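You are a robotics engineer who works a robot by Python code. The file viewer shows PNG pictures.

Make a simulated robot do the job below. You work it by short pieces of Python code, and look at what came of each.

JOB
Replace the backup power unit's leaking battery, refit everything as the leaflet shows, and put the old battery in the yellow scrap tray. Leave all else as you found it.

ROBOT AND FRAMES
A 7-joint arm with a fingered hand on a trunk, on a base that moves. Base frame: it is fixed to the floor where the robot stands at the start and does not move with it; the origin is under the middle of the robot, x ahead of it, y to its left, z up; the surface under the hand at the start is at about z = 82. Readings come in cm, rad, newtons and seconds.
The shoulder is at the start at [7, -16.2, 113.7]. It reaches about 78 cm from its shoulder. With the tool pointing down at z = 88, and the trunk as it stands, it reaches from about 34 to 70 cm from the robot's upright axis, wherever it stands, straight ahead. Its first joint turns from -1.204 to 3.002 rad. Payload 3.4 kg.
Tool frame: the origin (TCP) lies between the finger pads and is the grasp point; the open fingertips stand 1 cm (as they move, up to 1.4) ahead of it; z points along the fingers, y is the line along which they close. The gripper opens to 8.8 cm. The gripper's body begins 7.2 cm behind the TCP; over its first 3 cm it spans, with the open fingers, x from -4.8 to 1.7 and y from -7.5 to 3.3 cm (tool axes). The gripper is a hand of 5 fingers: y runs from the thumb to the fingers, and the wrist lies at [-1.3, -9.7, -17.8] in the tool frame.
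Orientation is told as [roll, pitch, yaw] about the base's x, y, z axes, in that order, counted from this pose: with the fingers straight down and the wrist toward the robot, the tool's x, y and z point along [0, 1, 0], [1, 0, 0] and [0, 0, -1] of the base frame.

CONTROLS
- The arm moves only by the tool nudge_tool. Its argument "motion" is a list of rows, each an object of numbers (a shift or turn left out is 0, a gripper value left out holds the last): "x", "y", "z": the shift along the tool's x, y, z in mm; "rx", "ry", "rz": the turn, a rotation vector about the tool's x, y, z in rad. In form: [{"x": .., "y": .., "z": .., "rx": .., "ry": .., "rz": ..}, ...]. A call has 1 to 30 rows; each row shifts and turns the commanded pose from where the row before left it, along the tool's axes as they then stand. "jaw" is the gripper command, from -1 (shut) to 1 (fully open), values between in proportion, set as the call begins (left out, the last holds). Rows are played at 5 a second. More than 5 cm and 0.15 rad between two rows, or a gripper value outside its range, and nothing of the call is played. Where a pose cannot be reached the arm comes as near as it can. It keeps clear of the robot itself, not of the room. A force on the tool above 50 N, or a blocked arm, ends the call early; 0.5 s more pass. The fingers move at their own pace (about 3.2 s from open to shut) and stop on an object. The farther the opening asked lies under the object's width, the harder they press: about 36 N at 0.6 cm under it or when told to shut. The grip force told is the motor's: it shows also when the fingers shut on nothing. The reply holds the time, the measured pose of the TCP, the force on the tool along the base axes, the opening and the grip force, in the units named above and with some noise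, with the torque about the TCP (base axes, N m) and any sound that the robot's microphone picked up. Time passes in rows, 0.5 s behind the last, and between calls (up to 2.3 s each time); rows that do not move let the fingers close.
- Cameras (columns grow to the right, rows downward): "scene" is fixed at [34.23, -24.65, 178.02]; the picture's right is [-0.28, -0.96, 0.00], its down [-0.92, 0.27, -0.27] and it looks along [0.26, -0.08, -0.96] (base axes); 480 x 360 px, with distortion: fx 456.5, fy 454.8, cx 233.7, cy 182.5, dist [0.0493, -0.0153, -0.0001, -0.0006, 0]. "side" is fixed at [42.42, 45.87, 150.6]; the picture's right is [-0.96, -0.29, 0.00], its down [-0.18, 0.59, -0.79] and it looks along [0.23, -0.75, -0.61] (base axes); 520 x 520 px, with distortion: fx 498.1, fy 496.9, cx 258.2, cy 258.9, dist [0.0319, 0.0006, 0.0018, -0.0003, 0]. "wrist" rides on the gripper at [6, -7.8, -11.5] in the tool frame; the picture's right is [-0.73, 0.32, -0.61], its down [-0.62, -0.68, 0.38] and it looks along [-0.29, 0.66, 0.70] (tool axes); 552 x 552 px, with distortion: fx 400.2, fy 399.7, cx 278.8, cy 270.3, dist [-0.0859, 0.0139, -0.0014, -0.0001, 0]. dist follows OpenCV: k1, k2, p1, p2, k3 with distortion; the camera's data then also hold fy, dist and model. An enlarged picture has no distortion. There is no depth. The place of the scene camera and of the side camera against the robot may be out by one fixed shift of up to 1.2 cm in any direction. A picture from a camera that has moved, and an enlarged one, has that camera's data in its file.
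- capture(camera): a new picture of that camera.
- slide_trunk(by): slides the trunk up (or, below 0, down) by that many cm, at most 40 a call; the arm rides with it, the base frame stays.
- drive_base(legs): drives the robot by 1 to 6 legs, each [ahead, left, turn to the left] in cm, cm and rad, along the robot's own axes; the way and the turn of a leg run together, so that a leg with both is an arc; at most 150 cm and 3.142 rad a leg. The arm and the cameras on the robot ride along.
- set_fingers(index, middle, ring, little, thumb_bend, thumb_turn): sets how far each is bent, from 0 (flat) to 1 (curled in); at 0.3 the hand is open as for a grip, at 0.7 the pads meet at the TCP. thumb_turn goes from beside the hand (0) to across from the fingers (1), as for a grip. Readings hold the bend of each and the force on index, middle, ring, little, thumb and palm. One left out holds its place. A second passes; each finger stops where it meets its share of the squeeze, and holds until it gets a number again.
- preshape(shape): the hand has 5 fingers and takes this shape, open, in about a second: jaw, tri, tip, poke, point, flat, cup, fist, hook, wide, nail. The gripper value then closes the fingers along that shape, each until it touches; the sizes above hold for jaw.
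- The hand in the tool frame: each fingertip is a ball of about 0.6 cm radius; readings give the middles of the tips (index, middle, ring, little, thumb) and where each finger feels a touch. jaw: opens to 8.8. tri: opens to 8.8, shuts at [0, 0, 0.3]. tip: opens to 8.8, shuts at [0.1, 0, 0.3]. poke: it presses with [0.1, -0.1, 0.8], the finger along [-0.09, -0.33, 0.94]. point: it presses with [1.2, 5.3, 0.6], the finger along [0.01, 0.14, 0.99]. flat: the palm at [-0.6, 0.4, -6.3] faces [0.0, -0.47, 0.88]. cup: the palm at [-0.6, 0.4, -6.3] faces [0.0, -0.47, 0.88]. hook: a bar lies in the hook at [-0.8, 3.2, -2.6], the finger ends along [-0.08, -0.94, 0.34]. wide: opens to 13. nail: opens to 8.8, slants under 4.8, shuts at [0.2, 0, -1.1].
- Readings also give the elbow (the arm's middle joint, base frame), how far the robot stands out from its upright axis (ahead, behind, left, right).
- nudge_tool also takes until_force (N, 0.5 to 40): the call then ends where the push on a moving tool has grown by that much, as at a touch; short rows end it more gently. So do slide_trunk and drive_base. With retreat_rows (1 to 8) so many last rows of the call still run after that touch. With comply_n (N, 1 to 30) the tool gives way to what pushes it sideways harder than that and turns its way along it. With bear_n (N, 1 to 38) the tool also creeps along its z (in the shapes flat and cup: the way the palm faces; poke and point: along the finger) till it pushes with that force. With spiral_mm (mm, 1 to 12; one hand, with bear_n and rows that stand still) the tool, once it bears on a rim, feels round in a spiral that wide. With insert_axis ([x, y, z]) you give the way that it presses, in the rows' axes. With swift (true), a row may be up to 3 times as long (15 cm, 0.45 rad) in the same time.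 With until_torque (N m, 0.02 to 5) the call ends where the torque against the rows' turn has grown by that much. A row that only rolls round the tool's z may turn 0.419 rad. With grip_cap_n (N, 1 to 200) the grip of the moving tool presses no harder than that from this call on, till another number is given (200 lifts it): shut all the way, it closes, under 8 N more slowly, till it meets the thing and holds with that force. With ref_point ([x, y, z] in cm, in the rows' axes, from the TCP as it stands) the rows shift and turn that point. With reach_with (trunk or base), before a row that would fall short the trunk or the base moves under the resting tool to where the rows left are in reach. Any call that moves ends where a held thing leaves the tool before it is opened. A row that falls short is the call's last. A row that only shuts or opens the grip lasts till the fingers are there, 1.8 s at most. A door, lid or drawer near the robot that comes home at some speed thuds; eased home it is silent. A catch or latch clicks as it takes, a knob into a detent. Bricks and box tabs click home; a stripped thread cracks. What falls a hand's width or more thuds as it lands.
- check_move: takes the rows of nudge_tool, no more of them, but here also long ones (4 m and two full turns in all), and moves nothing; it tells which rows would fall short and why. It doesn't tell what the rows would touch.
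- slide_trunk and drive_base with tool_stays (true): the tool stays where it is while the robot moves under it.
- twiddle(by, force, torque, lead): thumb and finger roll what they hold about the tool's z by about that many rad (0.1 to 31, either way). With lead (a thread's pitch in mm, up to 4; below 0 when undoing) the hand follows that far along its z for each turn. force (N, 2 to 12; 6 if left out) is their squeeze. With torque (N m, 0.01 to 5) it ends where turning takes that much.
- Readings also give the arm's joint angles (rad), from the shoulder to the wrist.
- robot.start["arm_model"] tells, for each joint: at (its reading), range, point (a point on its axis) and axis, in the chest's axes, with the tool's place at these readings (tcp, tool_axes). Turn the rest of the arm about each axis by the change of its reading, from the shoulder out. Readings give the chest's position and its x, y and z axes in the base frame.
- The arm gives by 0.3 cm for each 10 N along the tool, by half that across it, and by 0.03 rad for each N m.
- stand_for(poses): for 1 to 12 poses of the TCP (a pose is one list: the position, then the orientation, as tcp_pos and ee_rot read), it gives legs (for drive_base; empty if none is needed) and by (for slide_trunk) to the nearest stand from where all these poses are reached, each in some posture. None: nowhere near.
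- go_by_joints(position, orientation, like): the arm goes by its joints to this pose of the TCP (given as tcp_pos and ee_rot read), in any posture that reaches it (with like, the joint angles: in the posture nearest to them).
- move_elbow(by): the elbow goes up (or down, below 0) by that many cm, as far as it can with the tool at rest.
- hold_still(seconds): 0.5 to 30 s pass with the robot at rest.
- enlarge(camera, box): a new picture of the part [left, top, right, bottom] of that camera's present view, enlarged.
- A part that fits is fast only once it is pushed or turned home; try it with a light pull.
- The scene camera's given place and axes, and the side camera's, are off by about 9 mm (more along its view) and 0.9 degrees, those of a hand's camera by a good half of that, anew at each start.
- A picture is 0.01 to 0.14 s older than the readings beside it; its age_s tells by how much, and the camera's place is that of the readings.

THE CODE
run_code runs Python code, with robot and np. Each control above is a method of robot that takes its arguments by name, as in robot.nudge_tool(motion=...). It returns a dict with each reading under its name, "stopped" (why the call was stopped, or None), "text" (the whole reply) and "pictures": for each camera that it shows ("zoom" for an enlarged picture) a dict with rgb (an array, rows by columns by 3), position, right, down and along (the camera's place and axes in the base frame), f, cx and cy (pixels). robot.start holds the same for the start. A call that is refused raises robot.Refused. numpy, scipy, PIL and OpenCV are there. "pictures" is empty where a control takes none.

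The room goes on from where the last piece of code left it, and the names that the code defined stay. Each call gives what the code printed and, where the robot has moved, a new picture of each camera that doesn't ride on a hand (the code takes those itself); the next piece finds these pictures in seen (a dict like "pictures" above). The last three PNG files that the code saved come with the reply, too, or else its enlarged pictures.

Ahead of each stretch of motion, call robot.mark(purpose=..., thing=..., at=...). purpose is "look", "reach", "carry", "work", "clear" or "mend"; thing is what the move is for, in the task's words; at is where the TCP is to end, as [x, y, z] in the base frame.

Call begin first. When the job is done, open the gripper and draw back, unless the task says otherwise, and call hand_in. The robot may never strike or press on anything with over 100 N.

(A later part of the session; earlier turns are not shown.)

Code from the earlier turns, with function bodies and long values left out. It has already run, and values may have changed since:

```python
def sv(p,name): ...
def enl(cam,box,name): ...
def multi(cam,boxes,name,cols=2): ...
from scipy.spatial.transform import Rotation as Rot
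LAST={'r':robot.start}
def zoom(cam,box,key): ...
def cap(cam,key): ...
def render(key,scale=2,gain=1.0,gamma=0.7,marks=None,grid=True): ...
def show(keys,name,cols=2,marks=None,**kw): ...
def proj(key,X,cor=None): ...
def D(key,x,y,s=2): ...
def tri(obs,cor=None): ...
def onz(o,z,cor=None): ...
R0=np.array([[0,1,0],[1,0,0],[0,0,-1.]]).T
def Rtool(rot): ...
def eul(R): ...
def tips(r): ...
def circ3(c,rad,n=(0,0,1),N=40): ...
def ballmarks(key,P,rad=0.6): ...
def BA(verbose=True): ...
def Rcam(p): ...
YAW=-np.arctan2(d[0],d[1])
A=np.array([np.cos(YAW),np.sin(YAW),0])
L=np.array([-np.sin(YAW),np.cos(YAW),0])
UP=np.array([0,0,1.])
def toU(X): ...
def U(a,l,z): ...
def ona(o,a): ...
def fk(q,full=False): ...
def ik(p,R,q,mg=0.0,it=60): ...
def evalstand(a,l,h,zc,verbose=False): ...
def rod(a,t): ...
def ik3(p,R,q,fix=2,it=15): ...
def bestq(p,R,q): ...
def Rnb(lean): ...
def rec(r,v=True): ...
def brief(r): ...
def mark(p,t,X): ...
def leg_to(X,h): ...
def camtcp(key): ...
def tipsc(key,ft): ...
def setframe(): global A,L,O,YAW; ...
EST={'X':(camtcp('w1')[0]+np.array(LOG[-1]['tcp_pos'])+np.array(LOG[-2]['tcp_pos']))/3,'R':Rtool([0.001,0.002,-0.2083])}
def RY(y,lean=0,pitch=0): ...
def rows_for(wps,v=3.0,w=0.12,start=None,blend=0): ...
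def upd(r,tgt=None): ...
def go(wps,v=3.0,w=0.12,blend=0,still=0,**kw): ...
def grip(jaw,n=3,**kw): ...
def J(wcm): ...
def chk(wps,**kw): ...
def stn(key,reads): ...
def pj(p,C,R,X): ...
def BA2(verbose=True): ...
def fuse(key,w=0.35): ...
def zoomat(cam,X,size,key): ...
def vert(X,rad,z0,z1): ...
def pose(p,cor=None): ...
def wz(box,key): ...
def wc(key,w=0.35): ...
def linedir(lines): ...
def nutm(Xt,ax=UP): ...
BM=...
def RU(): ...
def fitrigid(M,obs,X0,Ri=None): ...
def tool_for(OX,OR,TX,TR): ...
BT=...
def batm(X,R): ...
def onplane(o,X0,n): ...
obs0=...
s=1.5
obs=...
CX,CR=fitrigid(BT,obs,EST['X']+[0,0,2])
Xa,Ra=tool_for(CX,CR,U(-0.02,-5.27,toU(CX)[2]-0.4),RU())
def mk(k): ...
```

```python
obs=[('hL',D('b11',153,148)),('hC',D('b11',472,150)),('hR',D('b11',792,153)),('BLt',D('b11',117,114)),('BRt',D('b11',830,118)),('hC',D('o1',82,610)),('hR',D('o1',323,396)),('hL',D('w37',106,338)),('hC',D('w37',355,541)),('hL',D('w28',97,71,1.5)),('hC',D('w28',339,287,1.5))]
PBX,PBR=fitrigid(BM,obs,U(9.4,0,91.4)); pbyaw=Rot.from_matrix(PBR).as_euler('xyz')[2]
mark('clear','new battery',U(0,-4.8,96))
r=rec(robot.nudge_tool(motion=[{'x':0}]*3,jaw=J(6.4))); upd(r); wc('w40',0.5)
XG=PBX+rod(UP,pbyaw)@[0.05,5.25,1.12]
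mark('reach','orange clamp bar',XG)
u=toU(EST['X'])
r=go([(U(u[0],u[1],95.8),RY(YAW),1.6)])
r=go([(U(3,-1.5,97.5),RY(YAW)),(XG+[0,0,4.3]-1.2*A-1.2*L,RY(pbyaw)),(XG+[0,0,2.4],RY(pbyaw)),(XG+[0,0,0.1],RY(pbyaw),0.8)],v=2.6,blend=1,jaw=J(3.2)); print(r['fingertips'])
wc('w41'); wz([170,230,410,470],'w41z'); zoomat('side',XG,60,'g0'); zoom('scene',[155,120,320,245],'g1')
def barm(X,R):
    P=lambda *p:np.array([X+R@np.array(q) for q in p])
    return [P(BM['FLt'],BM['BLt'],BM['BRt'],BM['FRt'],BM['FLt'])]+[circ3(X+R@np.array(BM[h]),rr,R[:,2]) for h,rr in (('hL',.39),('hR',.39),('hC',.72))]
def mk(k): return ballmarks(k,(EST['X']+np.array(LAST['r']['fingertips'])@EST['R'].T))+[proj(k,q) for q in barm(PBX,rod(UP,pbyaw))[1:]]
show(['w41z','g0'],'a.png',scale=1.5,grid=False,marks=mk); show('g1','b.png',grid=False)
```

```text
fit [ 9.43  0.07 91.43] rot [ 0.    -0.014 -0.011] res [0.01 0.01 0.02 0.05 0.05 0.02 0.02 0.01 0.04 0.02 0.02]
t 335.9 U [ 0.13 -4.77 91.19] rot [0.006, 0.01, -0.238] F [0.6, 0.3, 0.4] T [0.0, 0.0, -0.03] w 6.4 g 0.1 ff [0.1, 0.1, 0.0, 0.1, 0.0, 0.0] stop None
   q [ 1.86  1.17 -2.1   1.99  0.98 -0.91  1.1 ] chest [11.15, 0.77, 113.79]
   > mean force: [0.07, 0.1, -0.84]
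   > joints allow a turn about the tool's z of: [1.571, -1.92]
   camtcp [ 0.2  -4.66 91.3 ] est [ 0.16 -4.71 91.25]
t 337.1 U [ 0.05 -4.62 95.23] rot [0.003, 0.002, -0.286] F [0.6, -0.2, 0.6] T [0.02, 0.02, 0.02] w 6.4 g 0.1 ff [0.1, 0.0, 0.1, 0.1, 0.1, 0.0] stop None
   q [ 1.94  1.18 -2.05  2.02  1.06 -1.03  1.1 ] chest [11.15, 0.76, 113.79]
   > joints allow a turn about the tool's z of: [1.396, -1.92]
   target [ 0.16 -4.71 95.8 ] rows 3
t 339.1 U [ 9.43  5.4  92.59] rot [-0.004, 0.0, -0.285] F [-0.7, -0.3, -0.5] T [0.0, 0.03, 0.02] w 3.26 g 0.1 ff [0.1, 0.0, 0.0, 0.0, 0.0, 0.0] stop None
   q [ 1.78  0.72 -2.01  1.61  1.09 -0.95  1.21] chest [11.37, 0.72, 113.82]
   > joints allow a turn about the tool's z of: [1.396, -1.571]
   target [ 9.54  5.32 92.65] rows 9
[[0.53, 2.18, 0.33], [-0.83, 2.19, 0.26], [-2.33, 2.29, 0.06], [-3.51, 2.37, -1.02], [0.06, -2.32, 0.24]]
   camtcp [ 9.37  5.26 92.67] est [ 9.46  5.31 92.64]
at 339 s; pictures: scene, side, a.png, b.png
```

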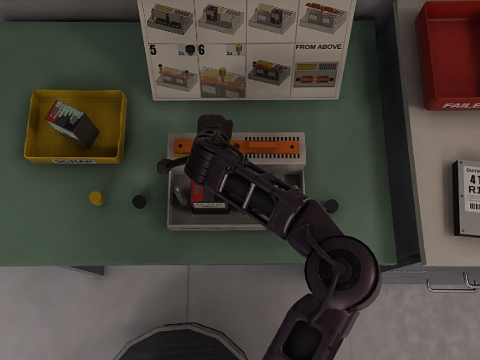

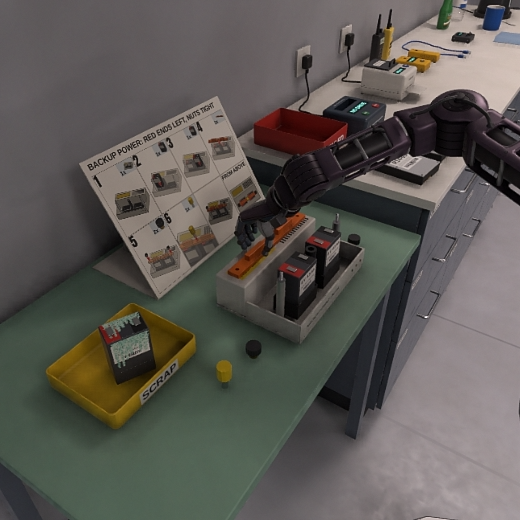

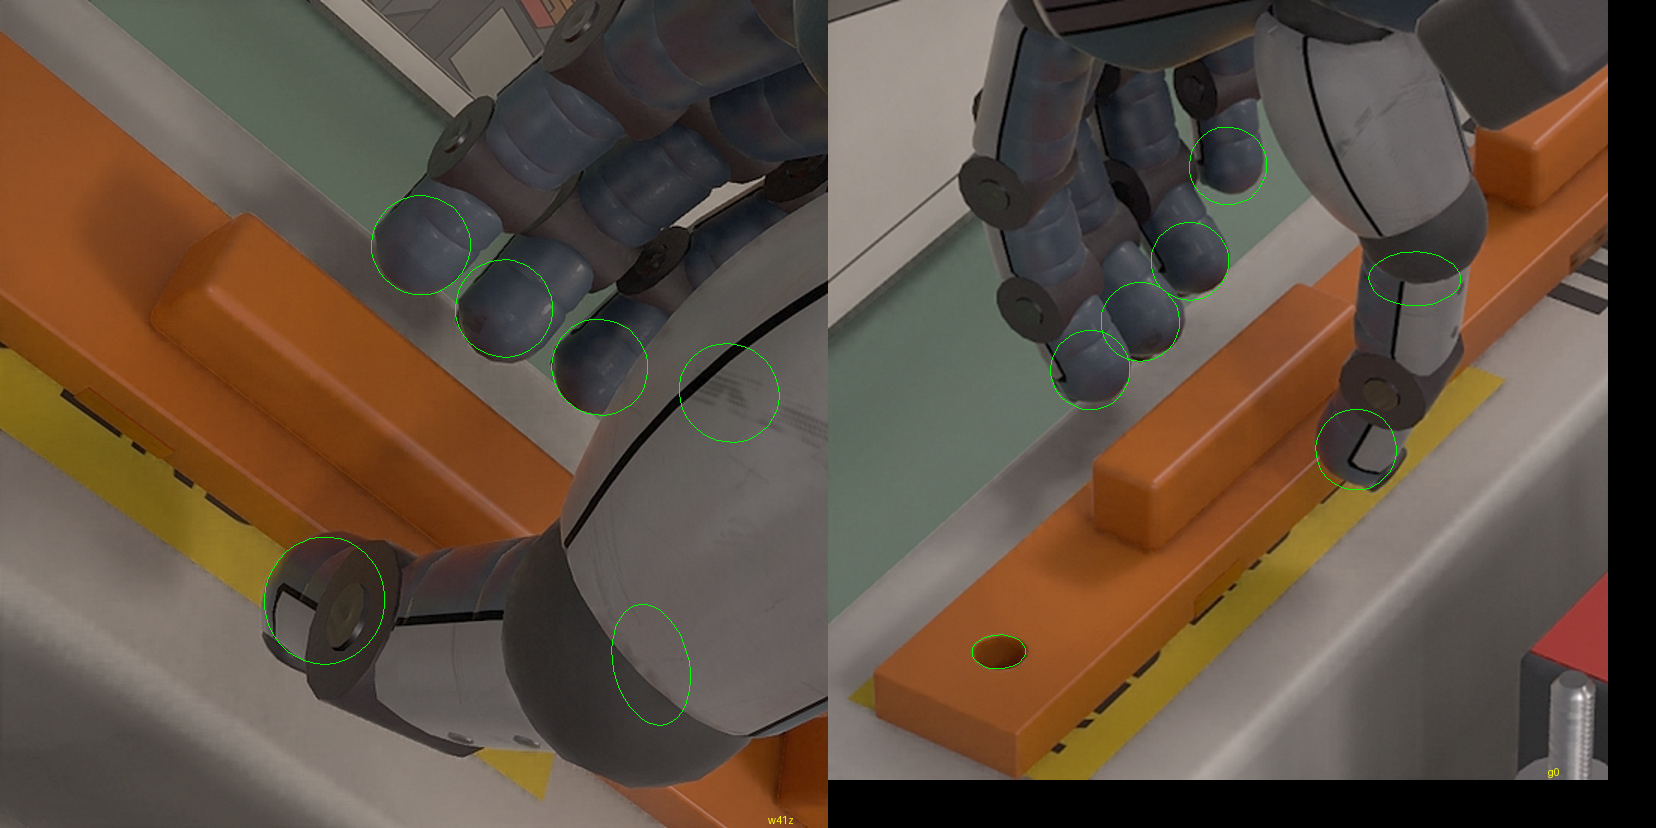

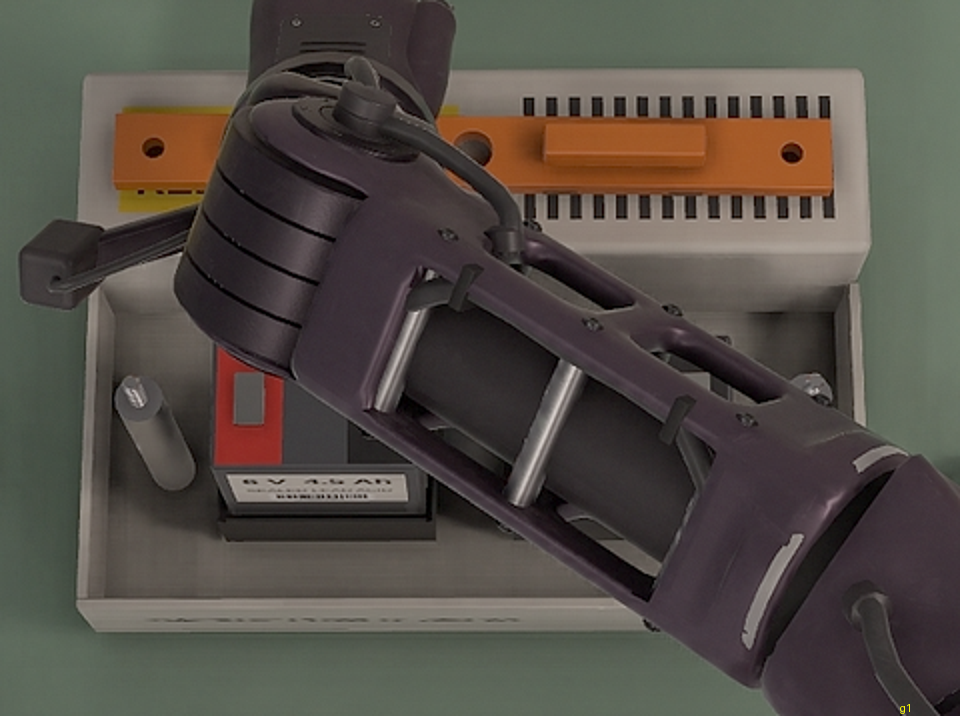

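```python
r=go([(EST['X']-[0,0,0.13],)],still=4,jaw=-1,grip_cap_n=26); print(r['fingertips'])
mark('carry','orange clamp bar',U(0,5.25,95.2))
if r['finger forces'][4]>10:
    r=go([(EST['X']+[0,0,1],None,0.5),(EST['X']+[0,0,6]-1.5*A,None,1.3)],still=2); print(r['fingertips'])
wc('w42'); zoom('side',[200,160,350,310],'g2'); zoom('scene',[155,110,320,235],'g3')
show('w42','a.png',grid=False); show('g2','b.png',grid=False); show('g3','c.png',grid=False)
```

```text
t 340.6 U [ 9.39  5.32 92.51] rot [-0.003, 0.0, -0.285] F [-0.1, -0.4, -0.3] T [0.03, -0.01, 0.01] w 0.66 g 25.9 ff [5.0, 2.5, 0.0, 0.0, 7.7, 0.0] stop None
   q [ 1.78  0.72 -2.01  1.61  1.08 -0.95  1.21] chest [11.36, 0.74, 113.82]
   > mean force: [0.34, -0.03, -0.13]
   > touch: [[0.45, 0.16, 0.39], [-0.95, 0.2, 0.32], -, -, [0.02, -0.97, 0.22]]
   > joints allow a turn about the tool's z of: [1.396, -1.571]
   target [ 9.46  5.31 92.51] rows 5
[[0.43, 0.58, 0.39], [-1.07, 0.75, 0.37], [-2.3, 0.99, -0.01], [-3.58, 0.41, -0.97], [-0.04, -1.35, 0.24]]
   camtcp [ 9.32  5.32 92.51] est [ 9.4   5.32 92.51]
at 341 s; pictures: scene, side, a.png, b.png, c.png
```

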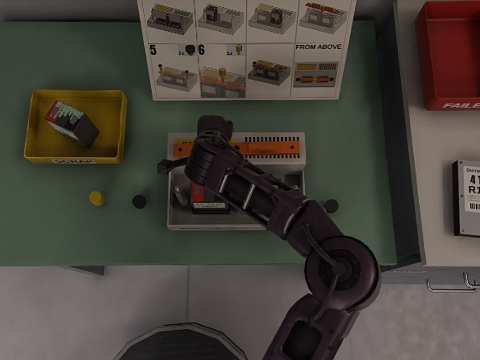

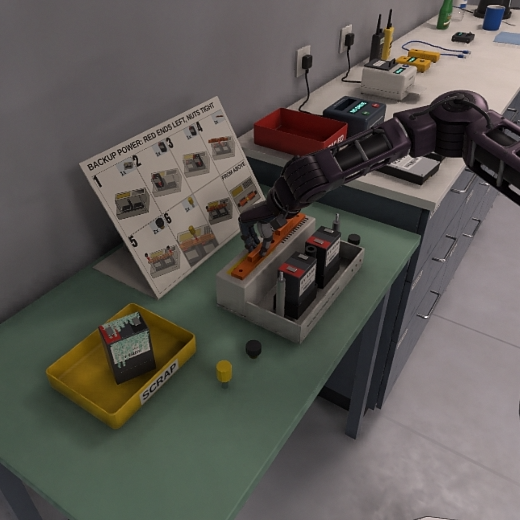

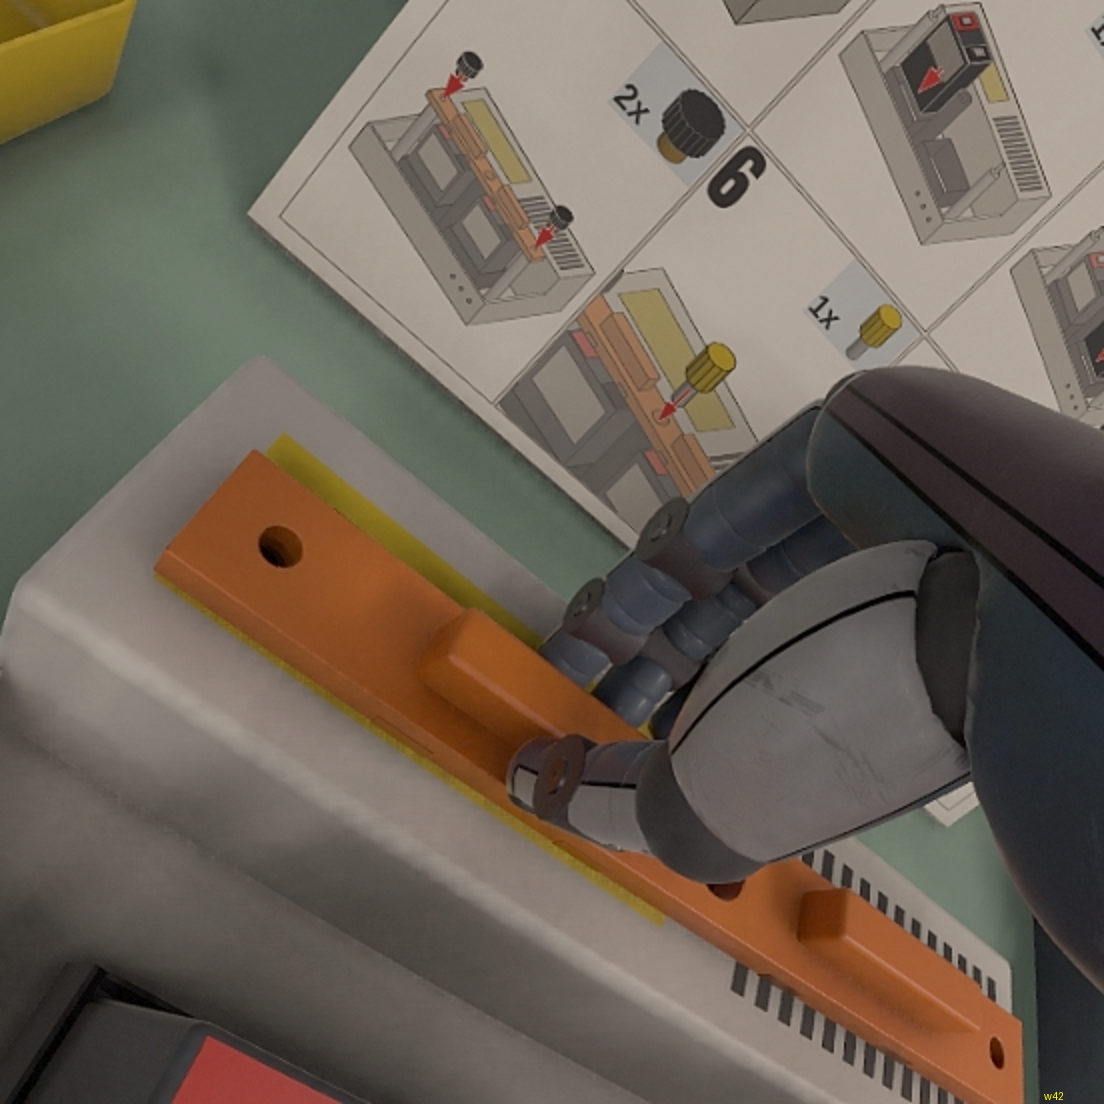

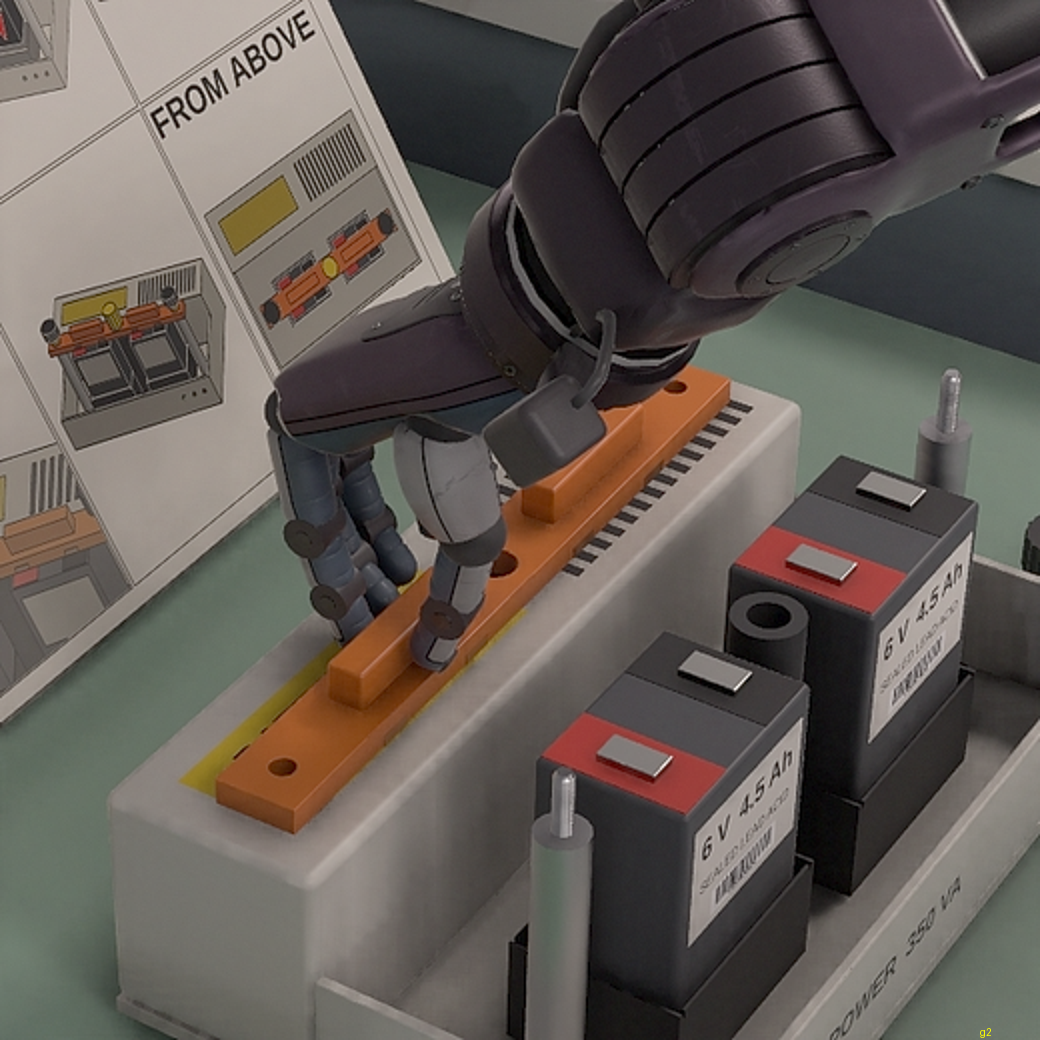

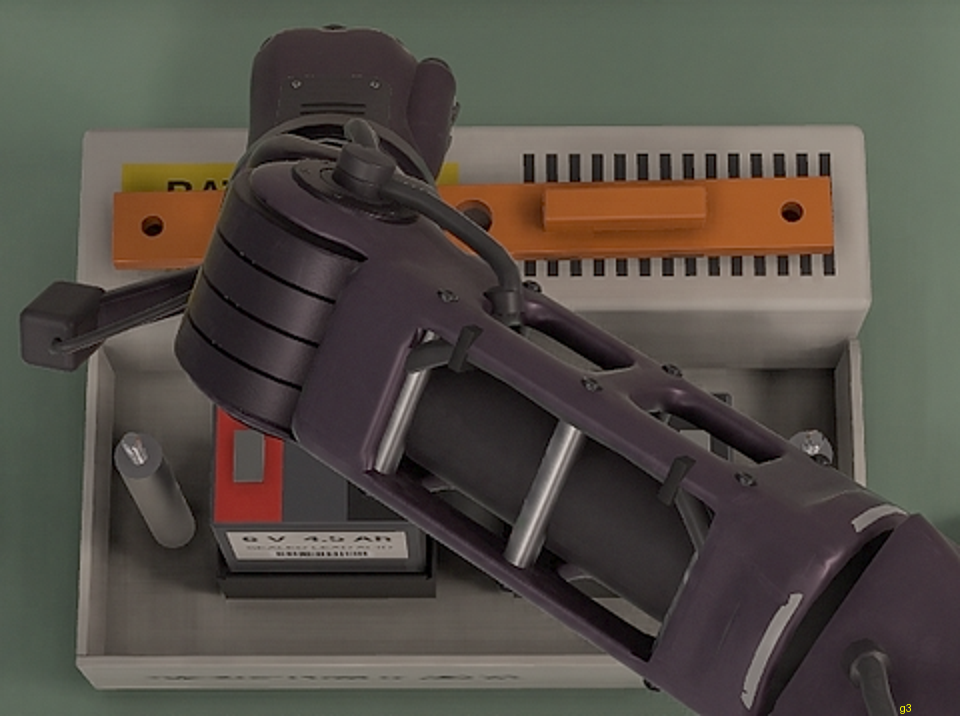

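```python
r=grip(-1,n=3)
if r['finger forces'][4]>14:
    r=go([(EST['X']+[0,0,1],None,0.5),(EST['X']+[0,0,6]-1.5*A,None,1.3)],still=2); print(r['fingertips'])
wc('w43'); zoom('side',[200,160,350,310],'g4'); zoom('scene',[155,110,320,235],'g5')
show('w43','a.png',grid=False); show('g4','b.png',grid=False); show('g5','c.png',grid=False)
```

```text
t 341.5 U [ 9.39  5.31 92.52] rot [-0.003, -0.001, -0.283] F [0.9, 0.4, 0.1] T [0.01, 0.01, 0.02] w 0.31 g 26.0 ff [14.9, 7.8, 1.0, 0.0, 23.4, 0.0] stop None
   q [ 1.78  0.72 -2.01  1.61  1.08 -0.95  1.21] chest [11.36, 0.74, 113.82]
   > mean force: [0.28, -0.09, 0.37]
   > touch: [[0.41, 0.46, 0.42], [-1.16, 0.3, 0.33], [-2.16, 0.38, -0.25], -, [0.16, -0.82, 0.18]]
   > joints allow a turn about the tool's z of: [1.396, -1.571]
   tips [[0.32, 0.85, 0.39], [-1.21, 0.58, 0.28], [-2.36, 0.53, -0.01], [-3.66, 0.21, -0.94], [0.08, -1.11, 0.21]]
t 343.5 U [ 7.96  5.32 98.48] rot [-0.003, 0.001, -0.285] F [-0.4, -0.8, -0.9] T [0.08, -0.02, 0.03] w 0.4 g 26.2 ff [16.2, 7.7, 1.6, 0.0, 24.8, 0.0] stop None
   q [ 1.91  0.76 -1.99  1.69  1.19 -1.04  1.16] chest [11.32, 0.69, 113.87]
   > mean force: [-0.03, 0.17, -1.24]
   > touch: [[0.5, 0.4, 0.42], [-0.71, 0.27, 0.32], [-2.28, 0.21, 0.04], -, [0.01, -0.81, 0.24]]
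   > joints allow a turn about the tool's z of: [1.222, -1.571]
   target [ 7.89  5.32 98.51] rows 9
[[0.54, 0.7, 0.37], [-0.77, 0.71, 0.44], [-2.34, 0.65, -0.04], [-3.66, 0.21, -0.94], [0.01, -1.17, 0.18]]
   camtcp [ 8.07  5.29 98.61] est [ 7.97  5.31 98.54]
at 344 s; pictures: scene, side, a.png, b.png, c.png
```

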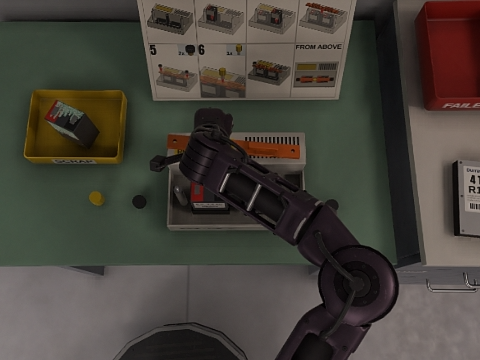

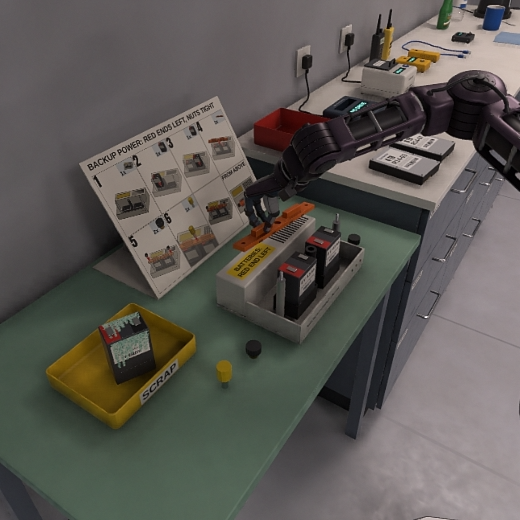

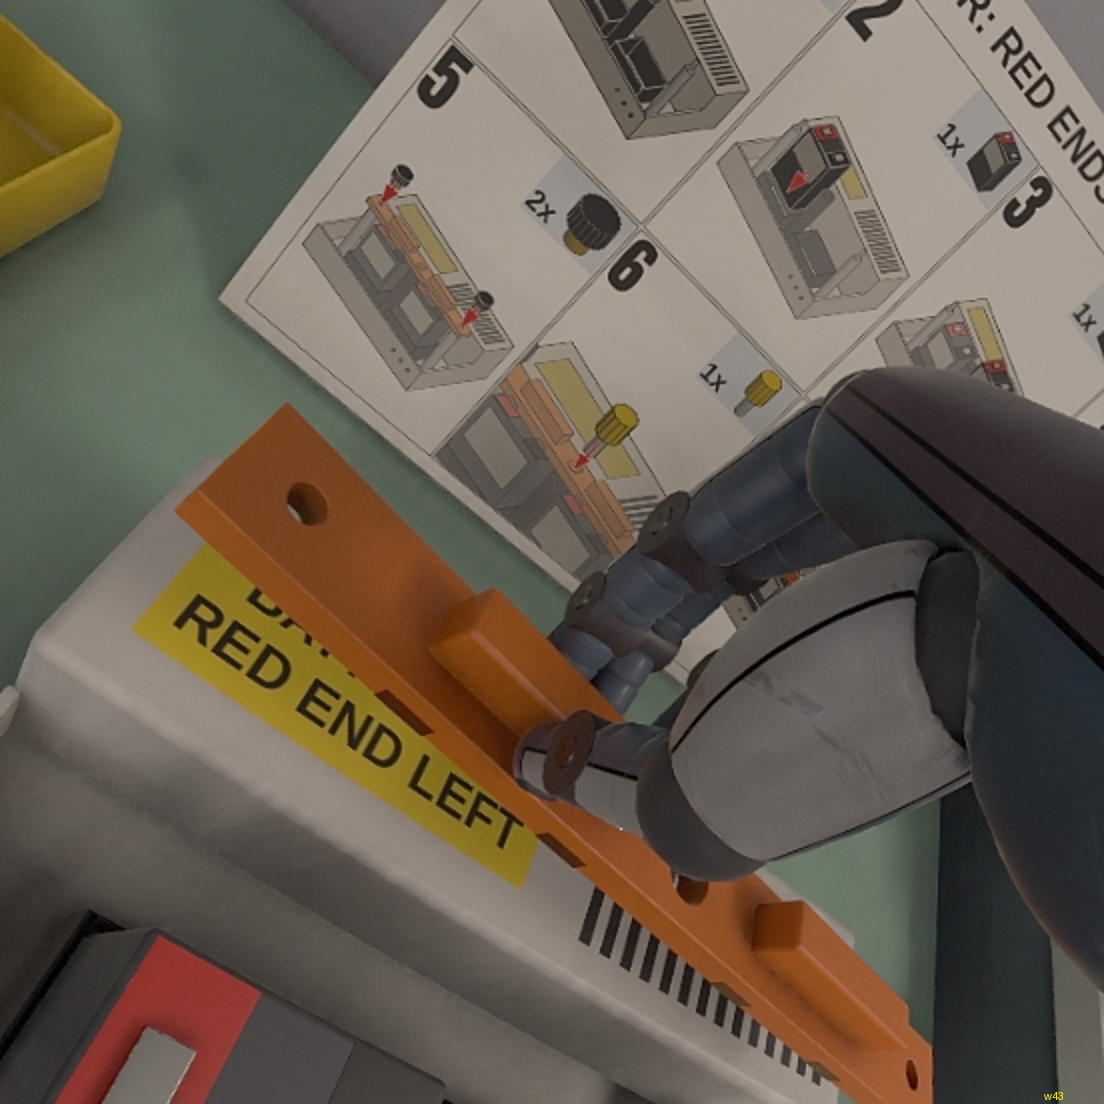

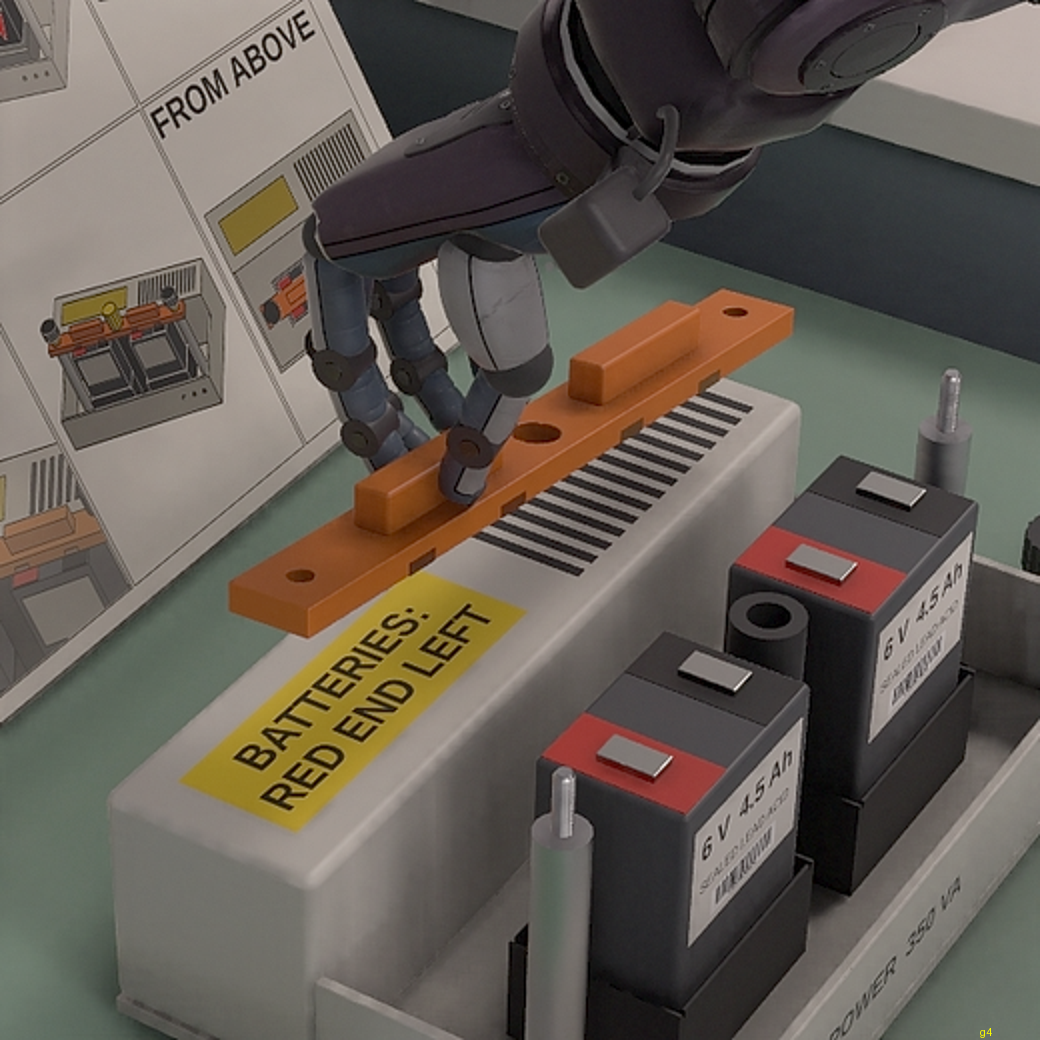

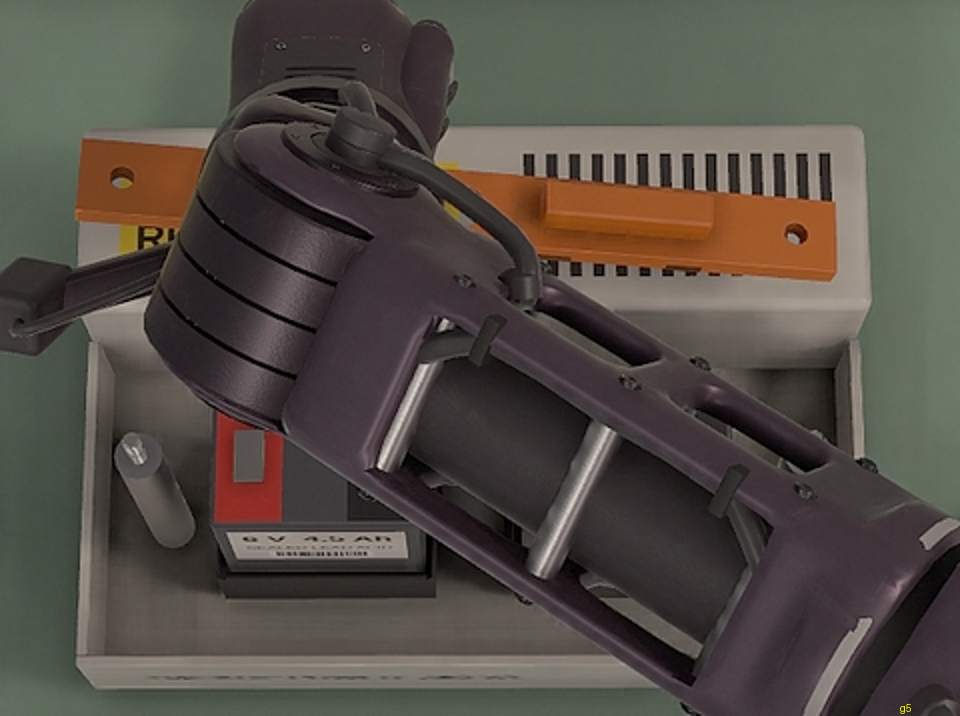

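```python
obs=[('hL',D('w43',307,503)),('hR',D('w43',912,1074)),('BLt',D('w43',289,403)),('FLb',D('w43',176,511)),('hL',D('g4',300,576)),('hC',D('g4',536,433)),('hR',D('g4',735,312)),('FLt',D('g4',307,607)),('BLt',D('g4',230,582)),('FRt',D('g4',795,308)),('BRt',D('g4',722,289)),('hL',D('g5',121,177)),('hR',D('g5',797,234))]
BX,BR=fitrigid(BM,obs,U(8,0,97))
def intool(X,R): print('in tool',EST['R'].T@(X-EST['X']),Rot.from_matrix((EST['R']@R0.T).T@R).as_rotvec())
intool(BX,BR)
Xa,Ra=tool_for(BX,BR,U(0,0,97.4),RU()); print(toU(Xa),eul(Ra))
r=go([(Xa+4.5*A+[0,0,1.0],Ra),(Xa+1.2*A+[0,0,0.8],Ra),(Xa,Ra,0.8)],v=1.2,w=0.05)
def barpics(n):
    wc('w'+n); zoomat('side',U(0,11.17,95.7),36,'iL'+n); zoomat('side',U(0,-11.17,95.7),32,'iR'+n); zoom('scene',[160,170,200,200],'sL'+n); zoom('scene',[277,170,317,200],'sR'+n)
    for nm,X in (('wL',U(0,11.17,95.5)),('wR',U(0,-11.17,95.5))):
        u,v=proj('w'+n,X); hh=55 if nm=='wL' else 46; u=np.clip(u,hh,552-hh); v=np.clip(v,hh,552-hh); wz([u-hh,v-hh,u+hh,v+hh],nm+n)
    show(['iL'+n,'iR'+n,'wL'+n,'wR'+n],'a.png',scale=1.5,grid=False); show(['sL'+n,'sR'+n],'b.png',scale=1.5,grid=False)
barpics('44')
```

```text
fit [ 7.54  0.3  96.68] rot [ 0.143  0.086 -0.033] res [0.03 0.09 0.02 0.04 0.01 0.02 0.04 0.03 0.02 0.04 0.05 0.05 0.02]
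in tool [-5.007 -0.41   1.877] [ 0.146  0.086 -0.028]
[ 0.136  5.236 98.55 ] [-0.148 -0.084 -0.246]
t 345.8 U [ 0.27  5.33 98.42] rot [-0.149, -0.083, -0.245] F [0.4, 0.1, -1.4] T [0.05, -0.04, -0.04] w 0.31 g 26.0 ff [17.0, 8.0, 1.6, 0.0, 25.1, 0.0] stop None
   q [ 2.    0.84 -2.04  2.11  0.96 -1.26  1.42] chest [11.21, 0.79, 113.84]
   > touch: [[0.53, 0.45, 0.36], [-1.2, 0.27, 0.36], [-2.18, 0.28, -0.05], -, [-0.03, -0.78, 0.23]]
   > joints allow a turn about the tool's z of: [1.222, -2.269]
   target [ 0.14  5.24 98.55] rows 9
   camtcp [ 0.54  5.35 98.53] est [ 0.3   5.3  98.52]
at 346 s; pictures: scene, side, a.png, b.png
```

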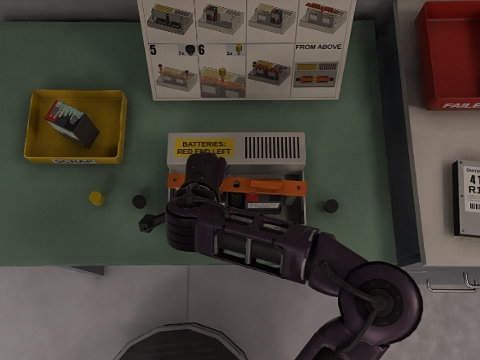

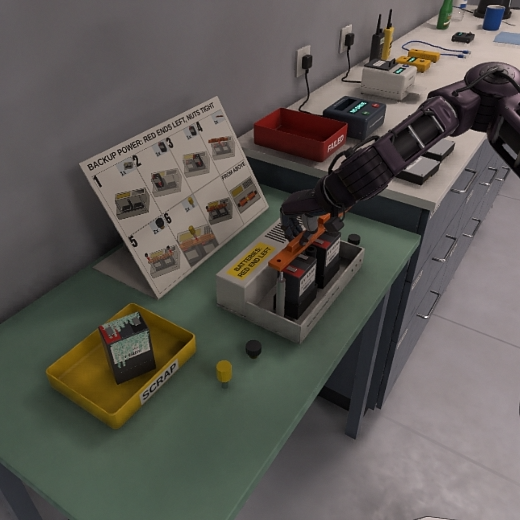

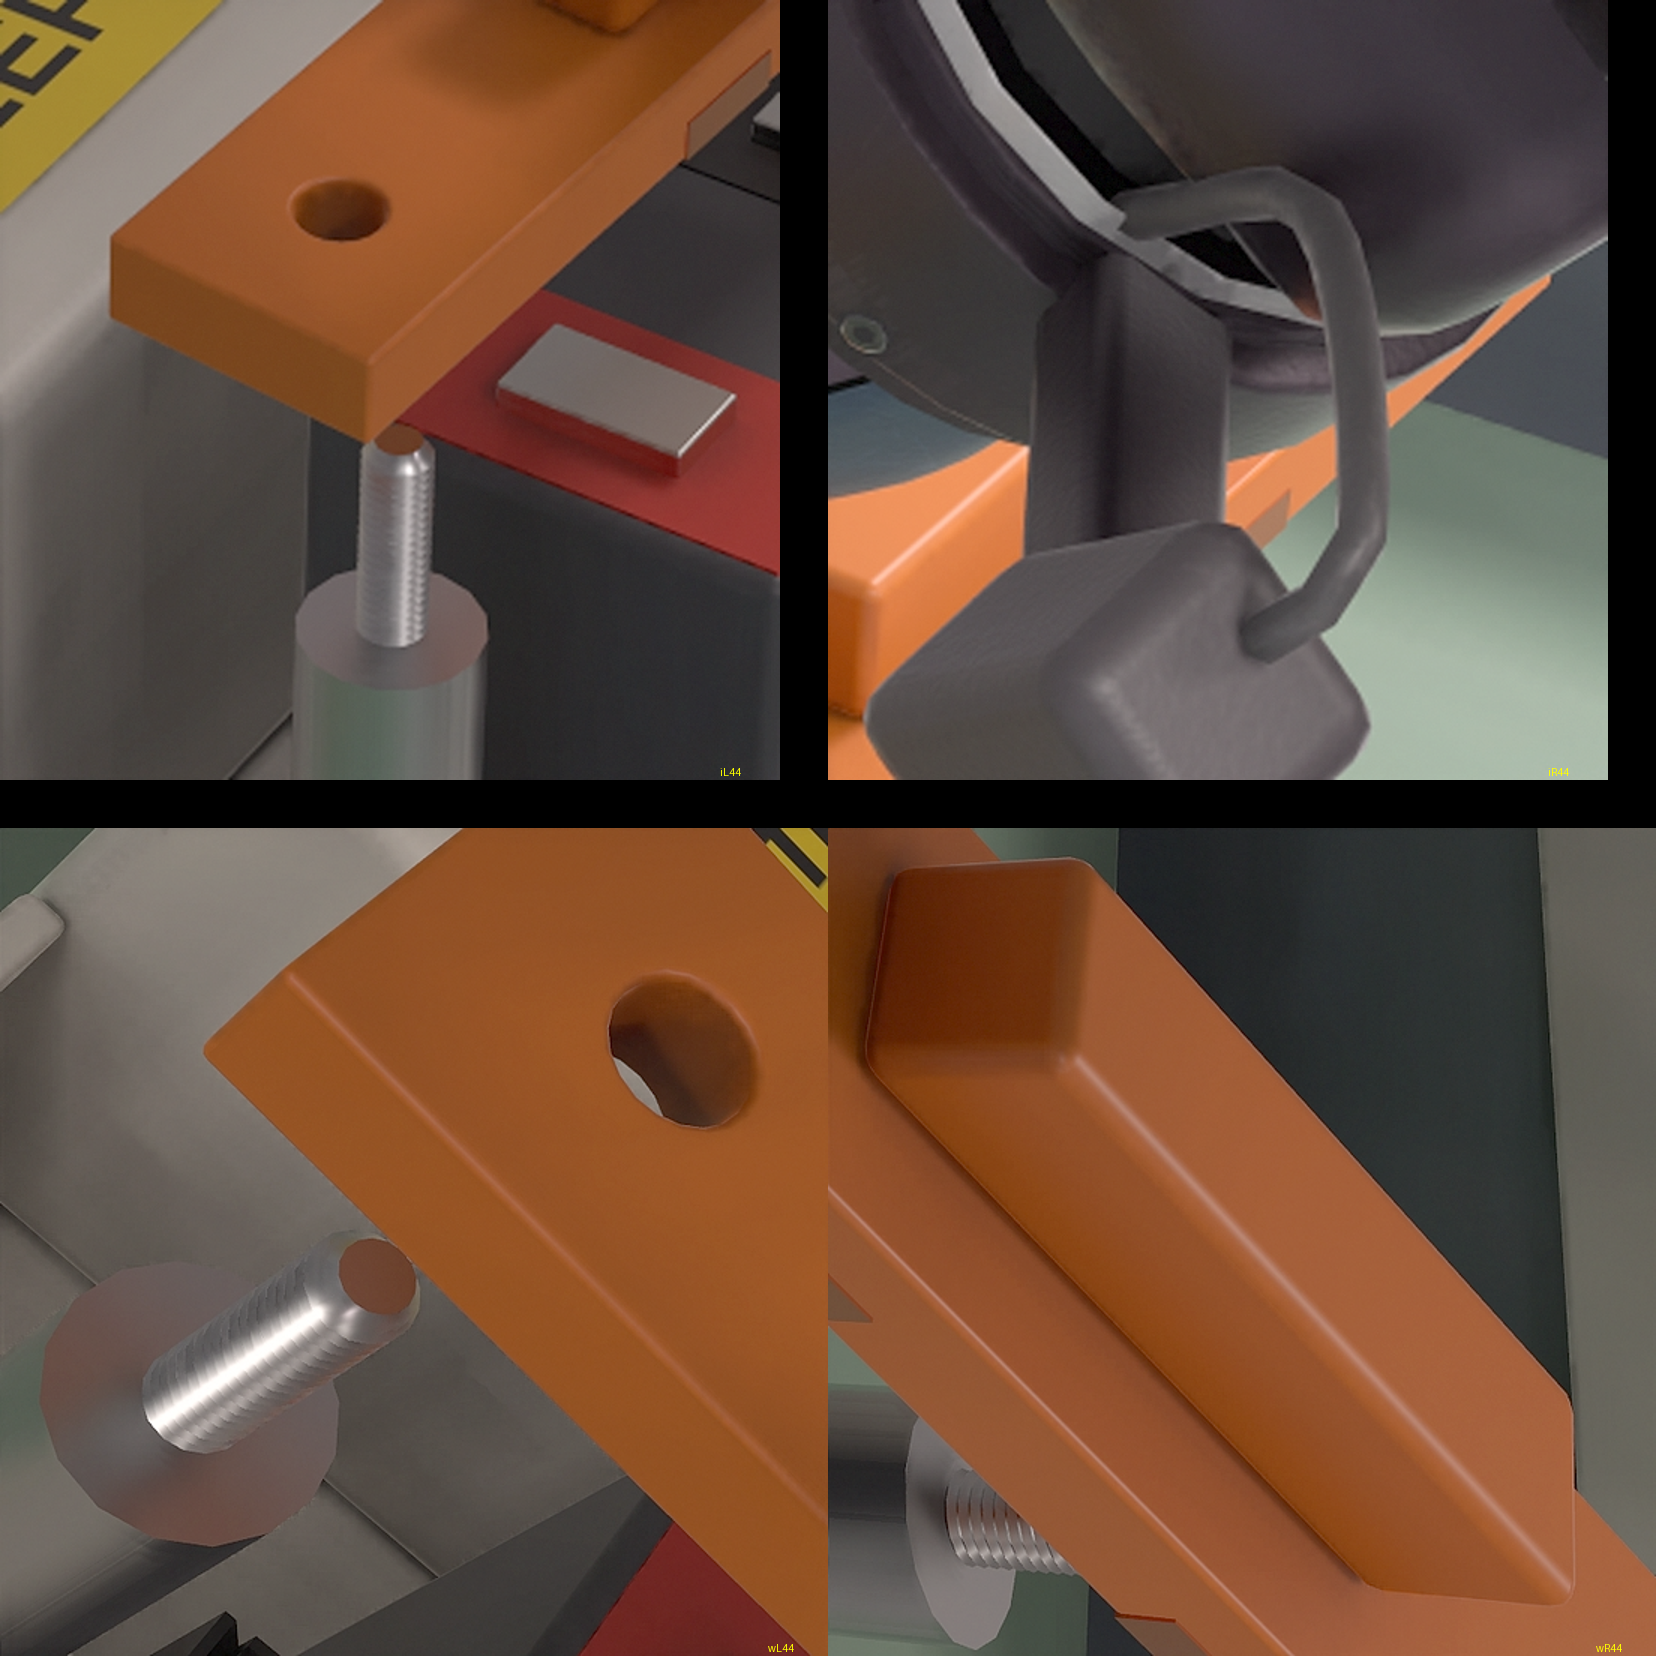

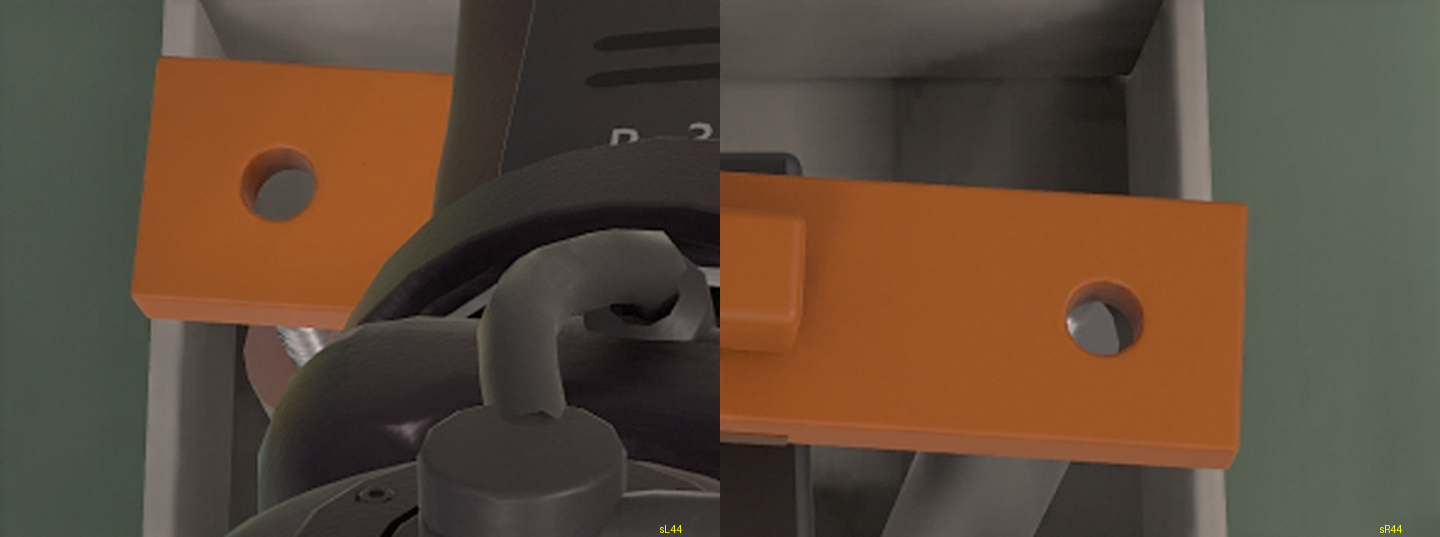

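```python
s=1.5
wz([410,460,502,552],'wH44'); show('wH44','a.png',scale=1.5,grid=False)
SL3,e=tri([D('iL44',399,438,s),D('b3',293,299,s)]); print('studL',toU(SL3),e,(proj('wL44',SL3)+.5)*s,(378,1276-828))
SR3,e=tri([D('nR3',1209-828,464,s),D('n9',639,1021-828,s)]); print('studR',toU(SR3),e)
obs=[('hL',D('iL44',341,209,s)),('FLt',D('iL44',370,364,s)),('BLt',D('iL44',111,239,s)),('FLb',D('iL44',366,444,s)),('BLb',D('iL44',110,318,s)),
('hL',D('sL44',279,183,s)),('BLt',D('sL44',158,57,s)),('FLt',D('sL44',132,295,s)),('hR',D('sR44',1104-720,317,s)),('BRt',D('sR44',1247-720,204,s)),('FRt',D('sR44',1239-720,447,s)),
('FRb',D('iR44',1550-828,283,s)),('hL',D('wL44',683,1050-828,s)),('FLt',D('wL44',287,972-828,s)),('FLb',D('wL44',202,1052-828,s))]
BX,BR=fitrigid(BM,obs,U(0,0,97)); intool(BX,BR)
for n in ('hL','hR'): print(n,toU(BX+BR@BM[n]),toU(BX+BR@(np.array(BM[n])-[0,0,.84])))
print((proj('wH44',BX+BR@BM['hR'])+.5)*s)
```

```text
studL [-0.009 11.194 95.207] [0.017 0.017] [385.156 428.238] (378, 448)
studR [  0.012 -11.17   95.15 ] [0.008 0.008]
fit [-0.14 -0.06 97.5 ] rot [-0.031 -0.027 -0.072] res [0.03 0.02 0.02 0.01 0.01 0.05 0.06 0.04 0.02 0.03 0.01 0.06 0.04 0.05 0.06]
in tool [-5.136 -0.71   1.74 ] [ 0.112  0.065 -0.1  ]
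hL [ 0.664 11.086 97.163] [ 0.685 11.059 96.324]
hR [ -0.944 -11.206  97.84 ] [ -0.923 -11.233  97.001]
[484.776 860.239]
at 346 s; pictures: a.png
```

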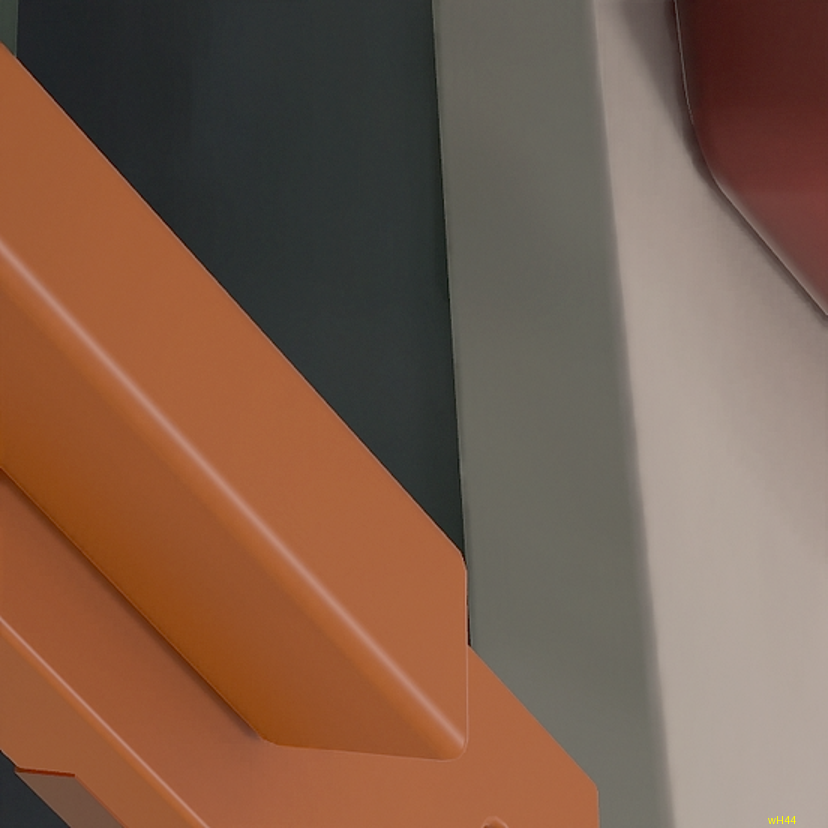

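```python
Xa,Ra=tool_for(BX,BR,U(0,0.01,96.9),RU()); print(toU(Xa),eul(Ra))
r=go([(Xa,Ra)],v=0.3,w=0.025,still=3); print(r['fingertips'])
zoom('scene',[160,170,200,200],'sL45a'); zoom('scene',[277,170,317,200],'sR45a')
r=rec(robot.hold_still(seconds=0.5)); print(r['fingertips'])
barpics('45'); show(['sL45a','sR45a','sL45','sR45'],'b.png',scale=1.5,grid=False)
```

```text
[ 0.088  5.35  98.077] [-0.115 -0.059 -0.176]
t 347.3 U [-0.06  5.4  98.  ] rot [-0.118, -0.06, -0.178] F [0.2, 0.9, -1.6] T [0.0, -0.02, 0.01] w 0.28 g 25.8 ff [15.1, 8.9, 1.8, 0.0, 24.6, 0.1] stop None
   q [ 1.99  0.88 -2.04  2.11  0.98 -1.19  1.33] chest [11.21, 0.78, 113.84]
   > mean force: [0.26, 0.24, -1.07]
   > touch: [[0.54, 0.45, 0.4], [-1.14, 0.16, 0.34], [-2.27, 0.19, 0.03], -, [-0.11, -0.98, 0.29]]
   > joints allow a turn about the tool's z of: [1.396, -2.094]
   target [ 0.09  5.35 98.08] rows 7
[[0.48, 0.71, 0.36], [-1.11, 0.55, 0.31], [-2.32, 0.6, -0.04], [-3.66, 0.21, -0.94], [-0.15, -1.2, 0.21]]
t 347.8 U [-0.07  5.4  97.99] rot [-0.118, -0.06, -0.178] F [-2.1, -0.3, -0.2] T [0.07, -0.06, 0.01] w 0.31 g 26.0 ff [14.5, 8.8, 1.8, 0.0, 24.3, 0.1] stop None
   q [ 1.99  0.88 -2.04  2.11  0.98 -1.19  1.33] chest [11.21, 0.78, 113.84]
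   > mean force: [0.24, 0.4, -0.97]
   > touch: [[0.52, 0.36, 0.41], [-0.87, 0.32, 0.31], [-2.35, 0.19, 0.12], -, [-0.07, -0.95, 0.24]]
[[0.48, 0.71, 0.36], [-0.84, 0.5, 0.3], [-2.32, 0.6, -0.04], [-3.66, 0.21, -0.94], [0.04, -1.16, 0.16]]
   camtcp [ 0.09  5.33 98.12] est [ 0.06  5.35 98.08]
at 348 s; pictures: scene, side, a.png, b.png
```

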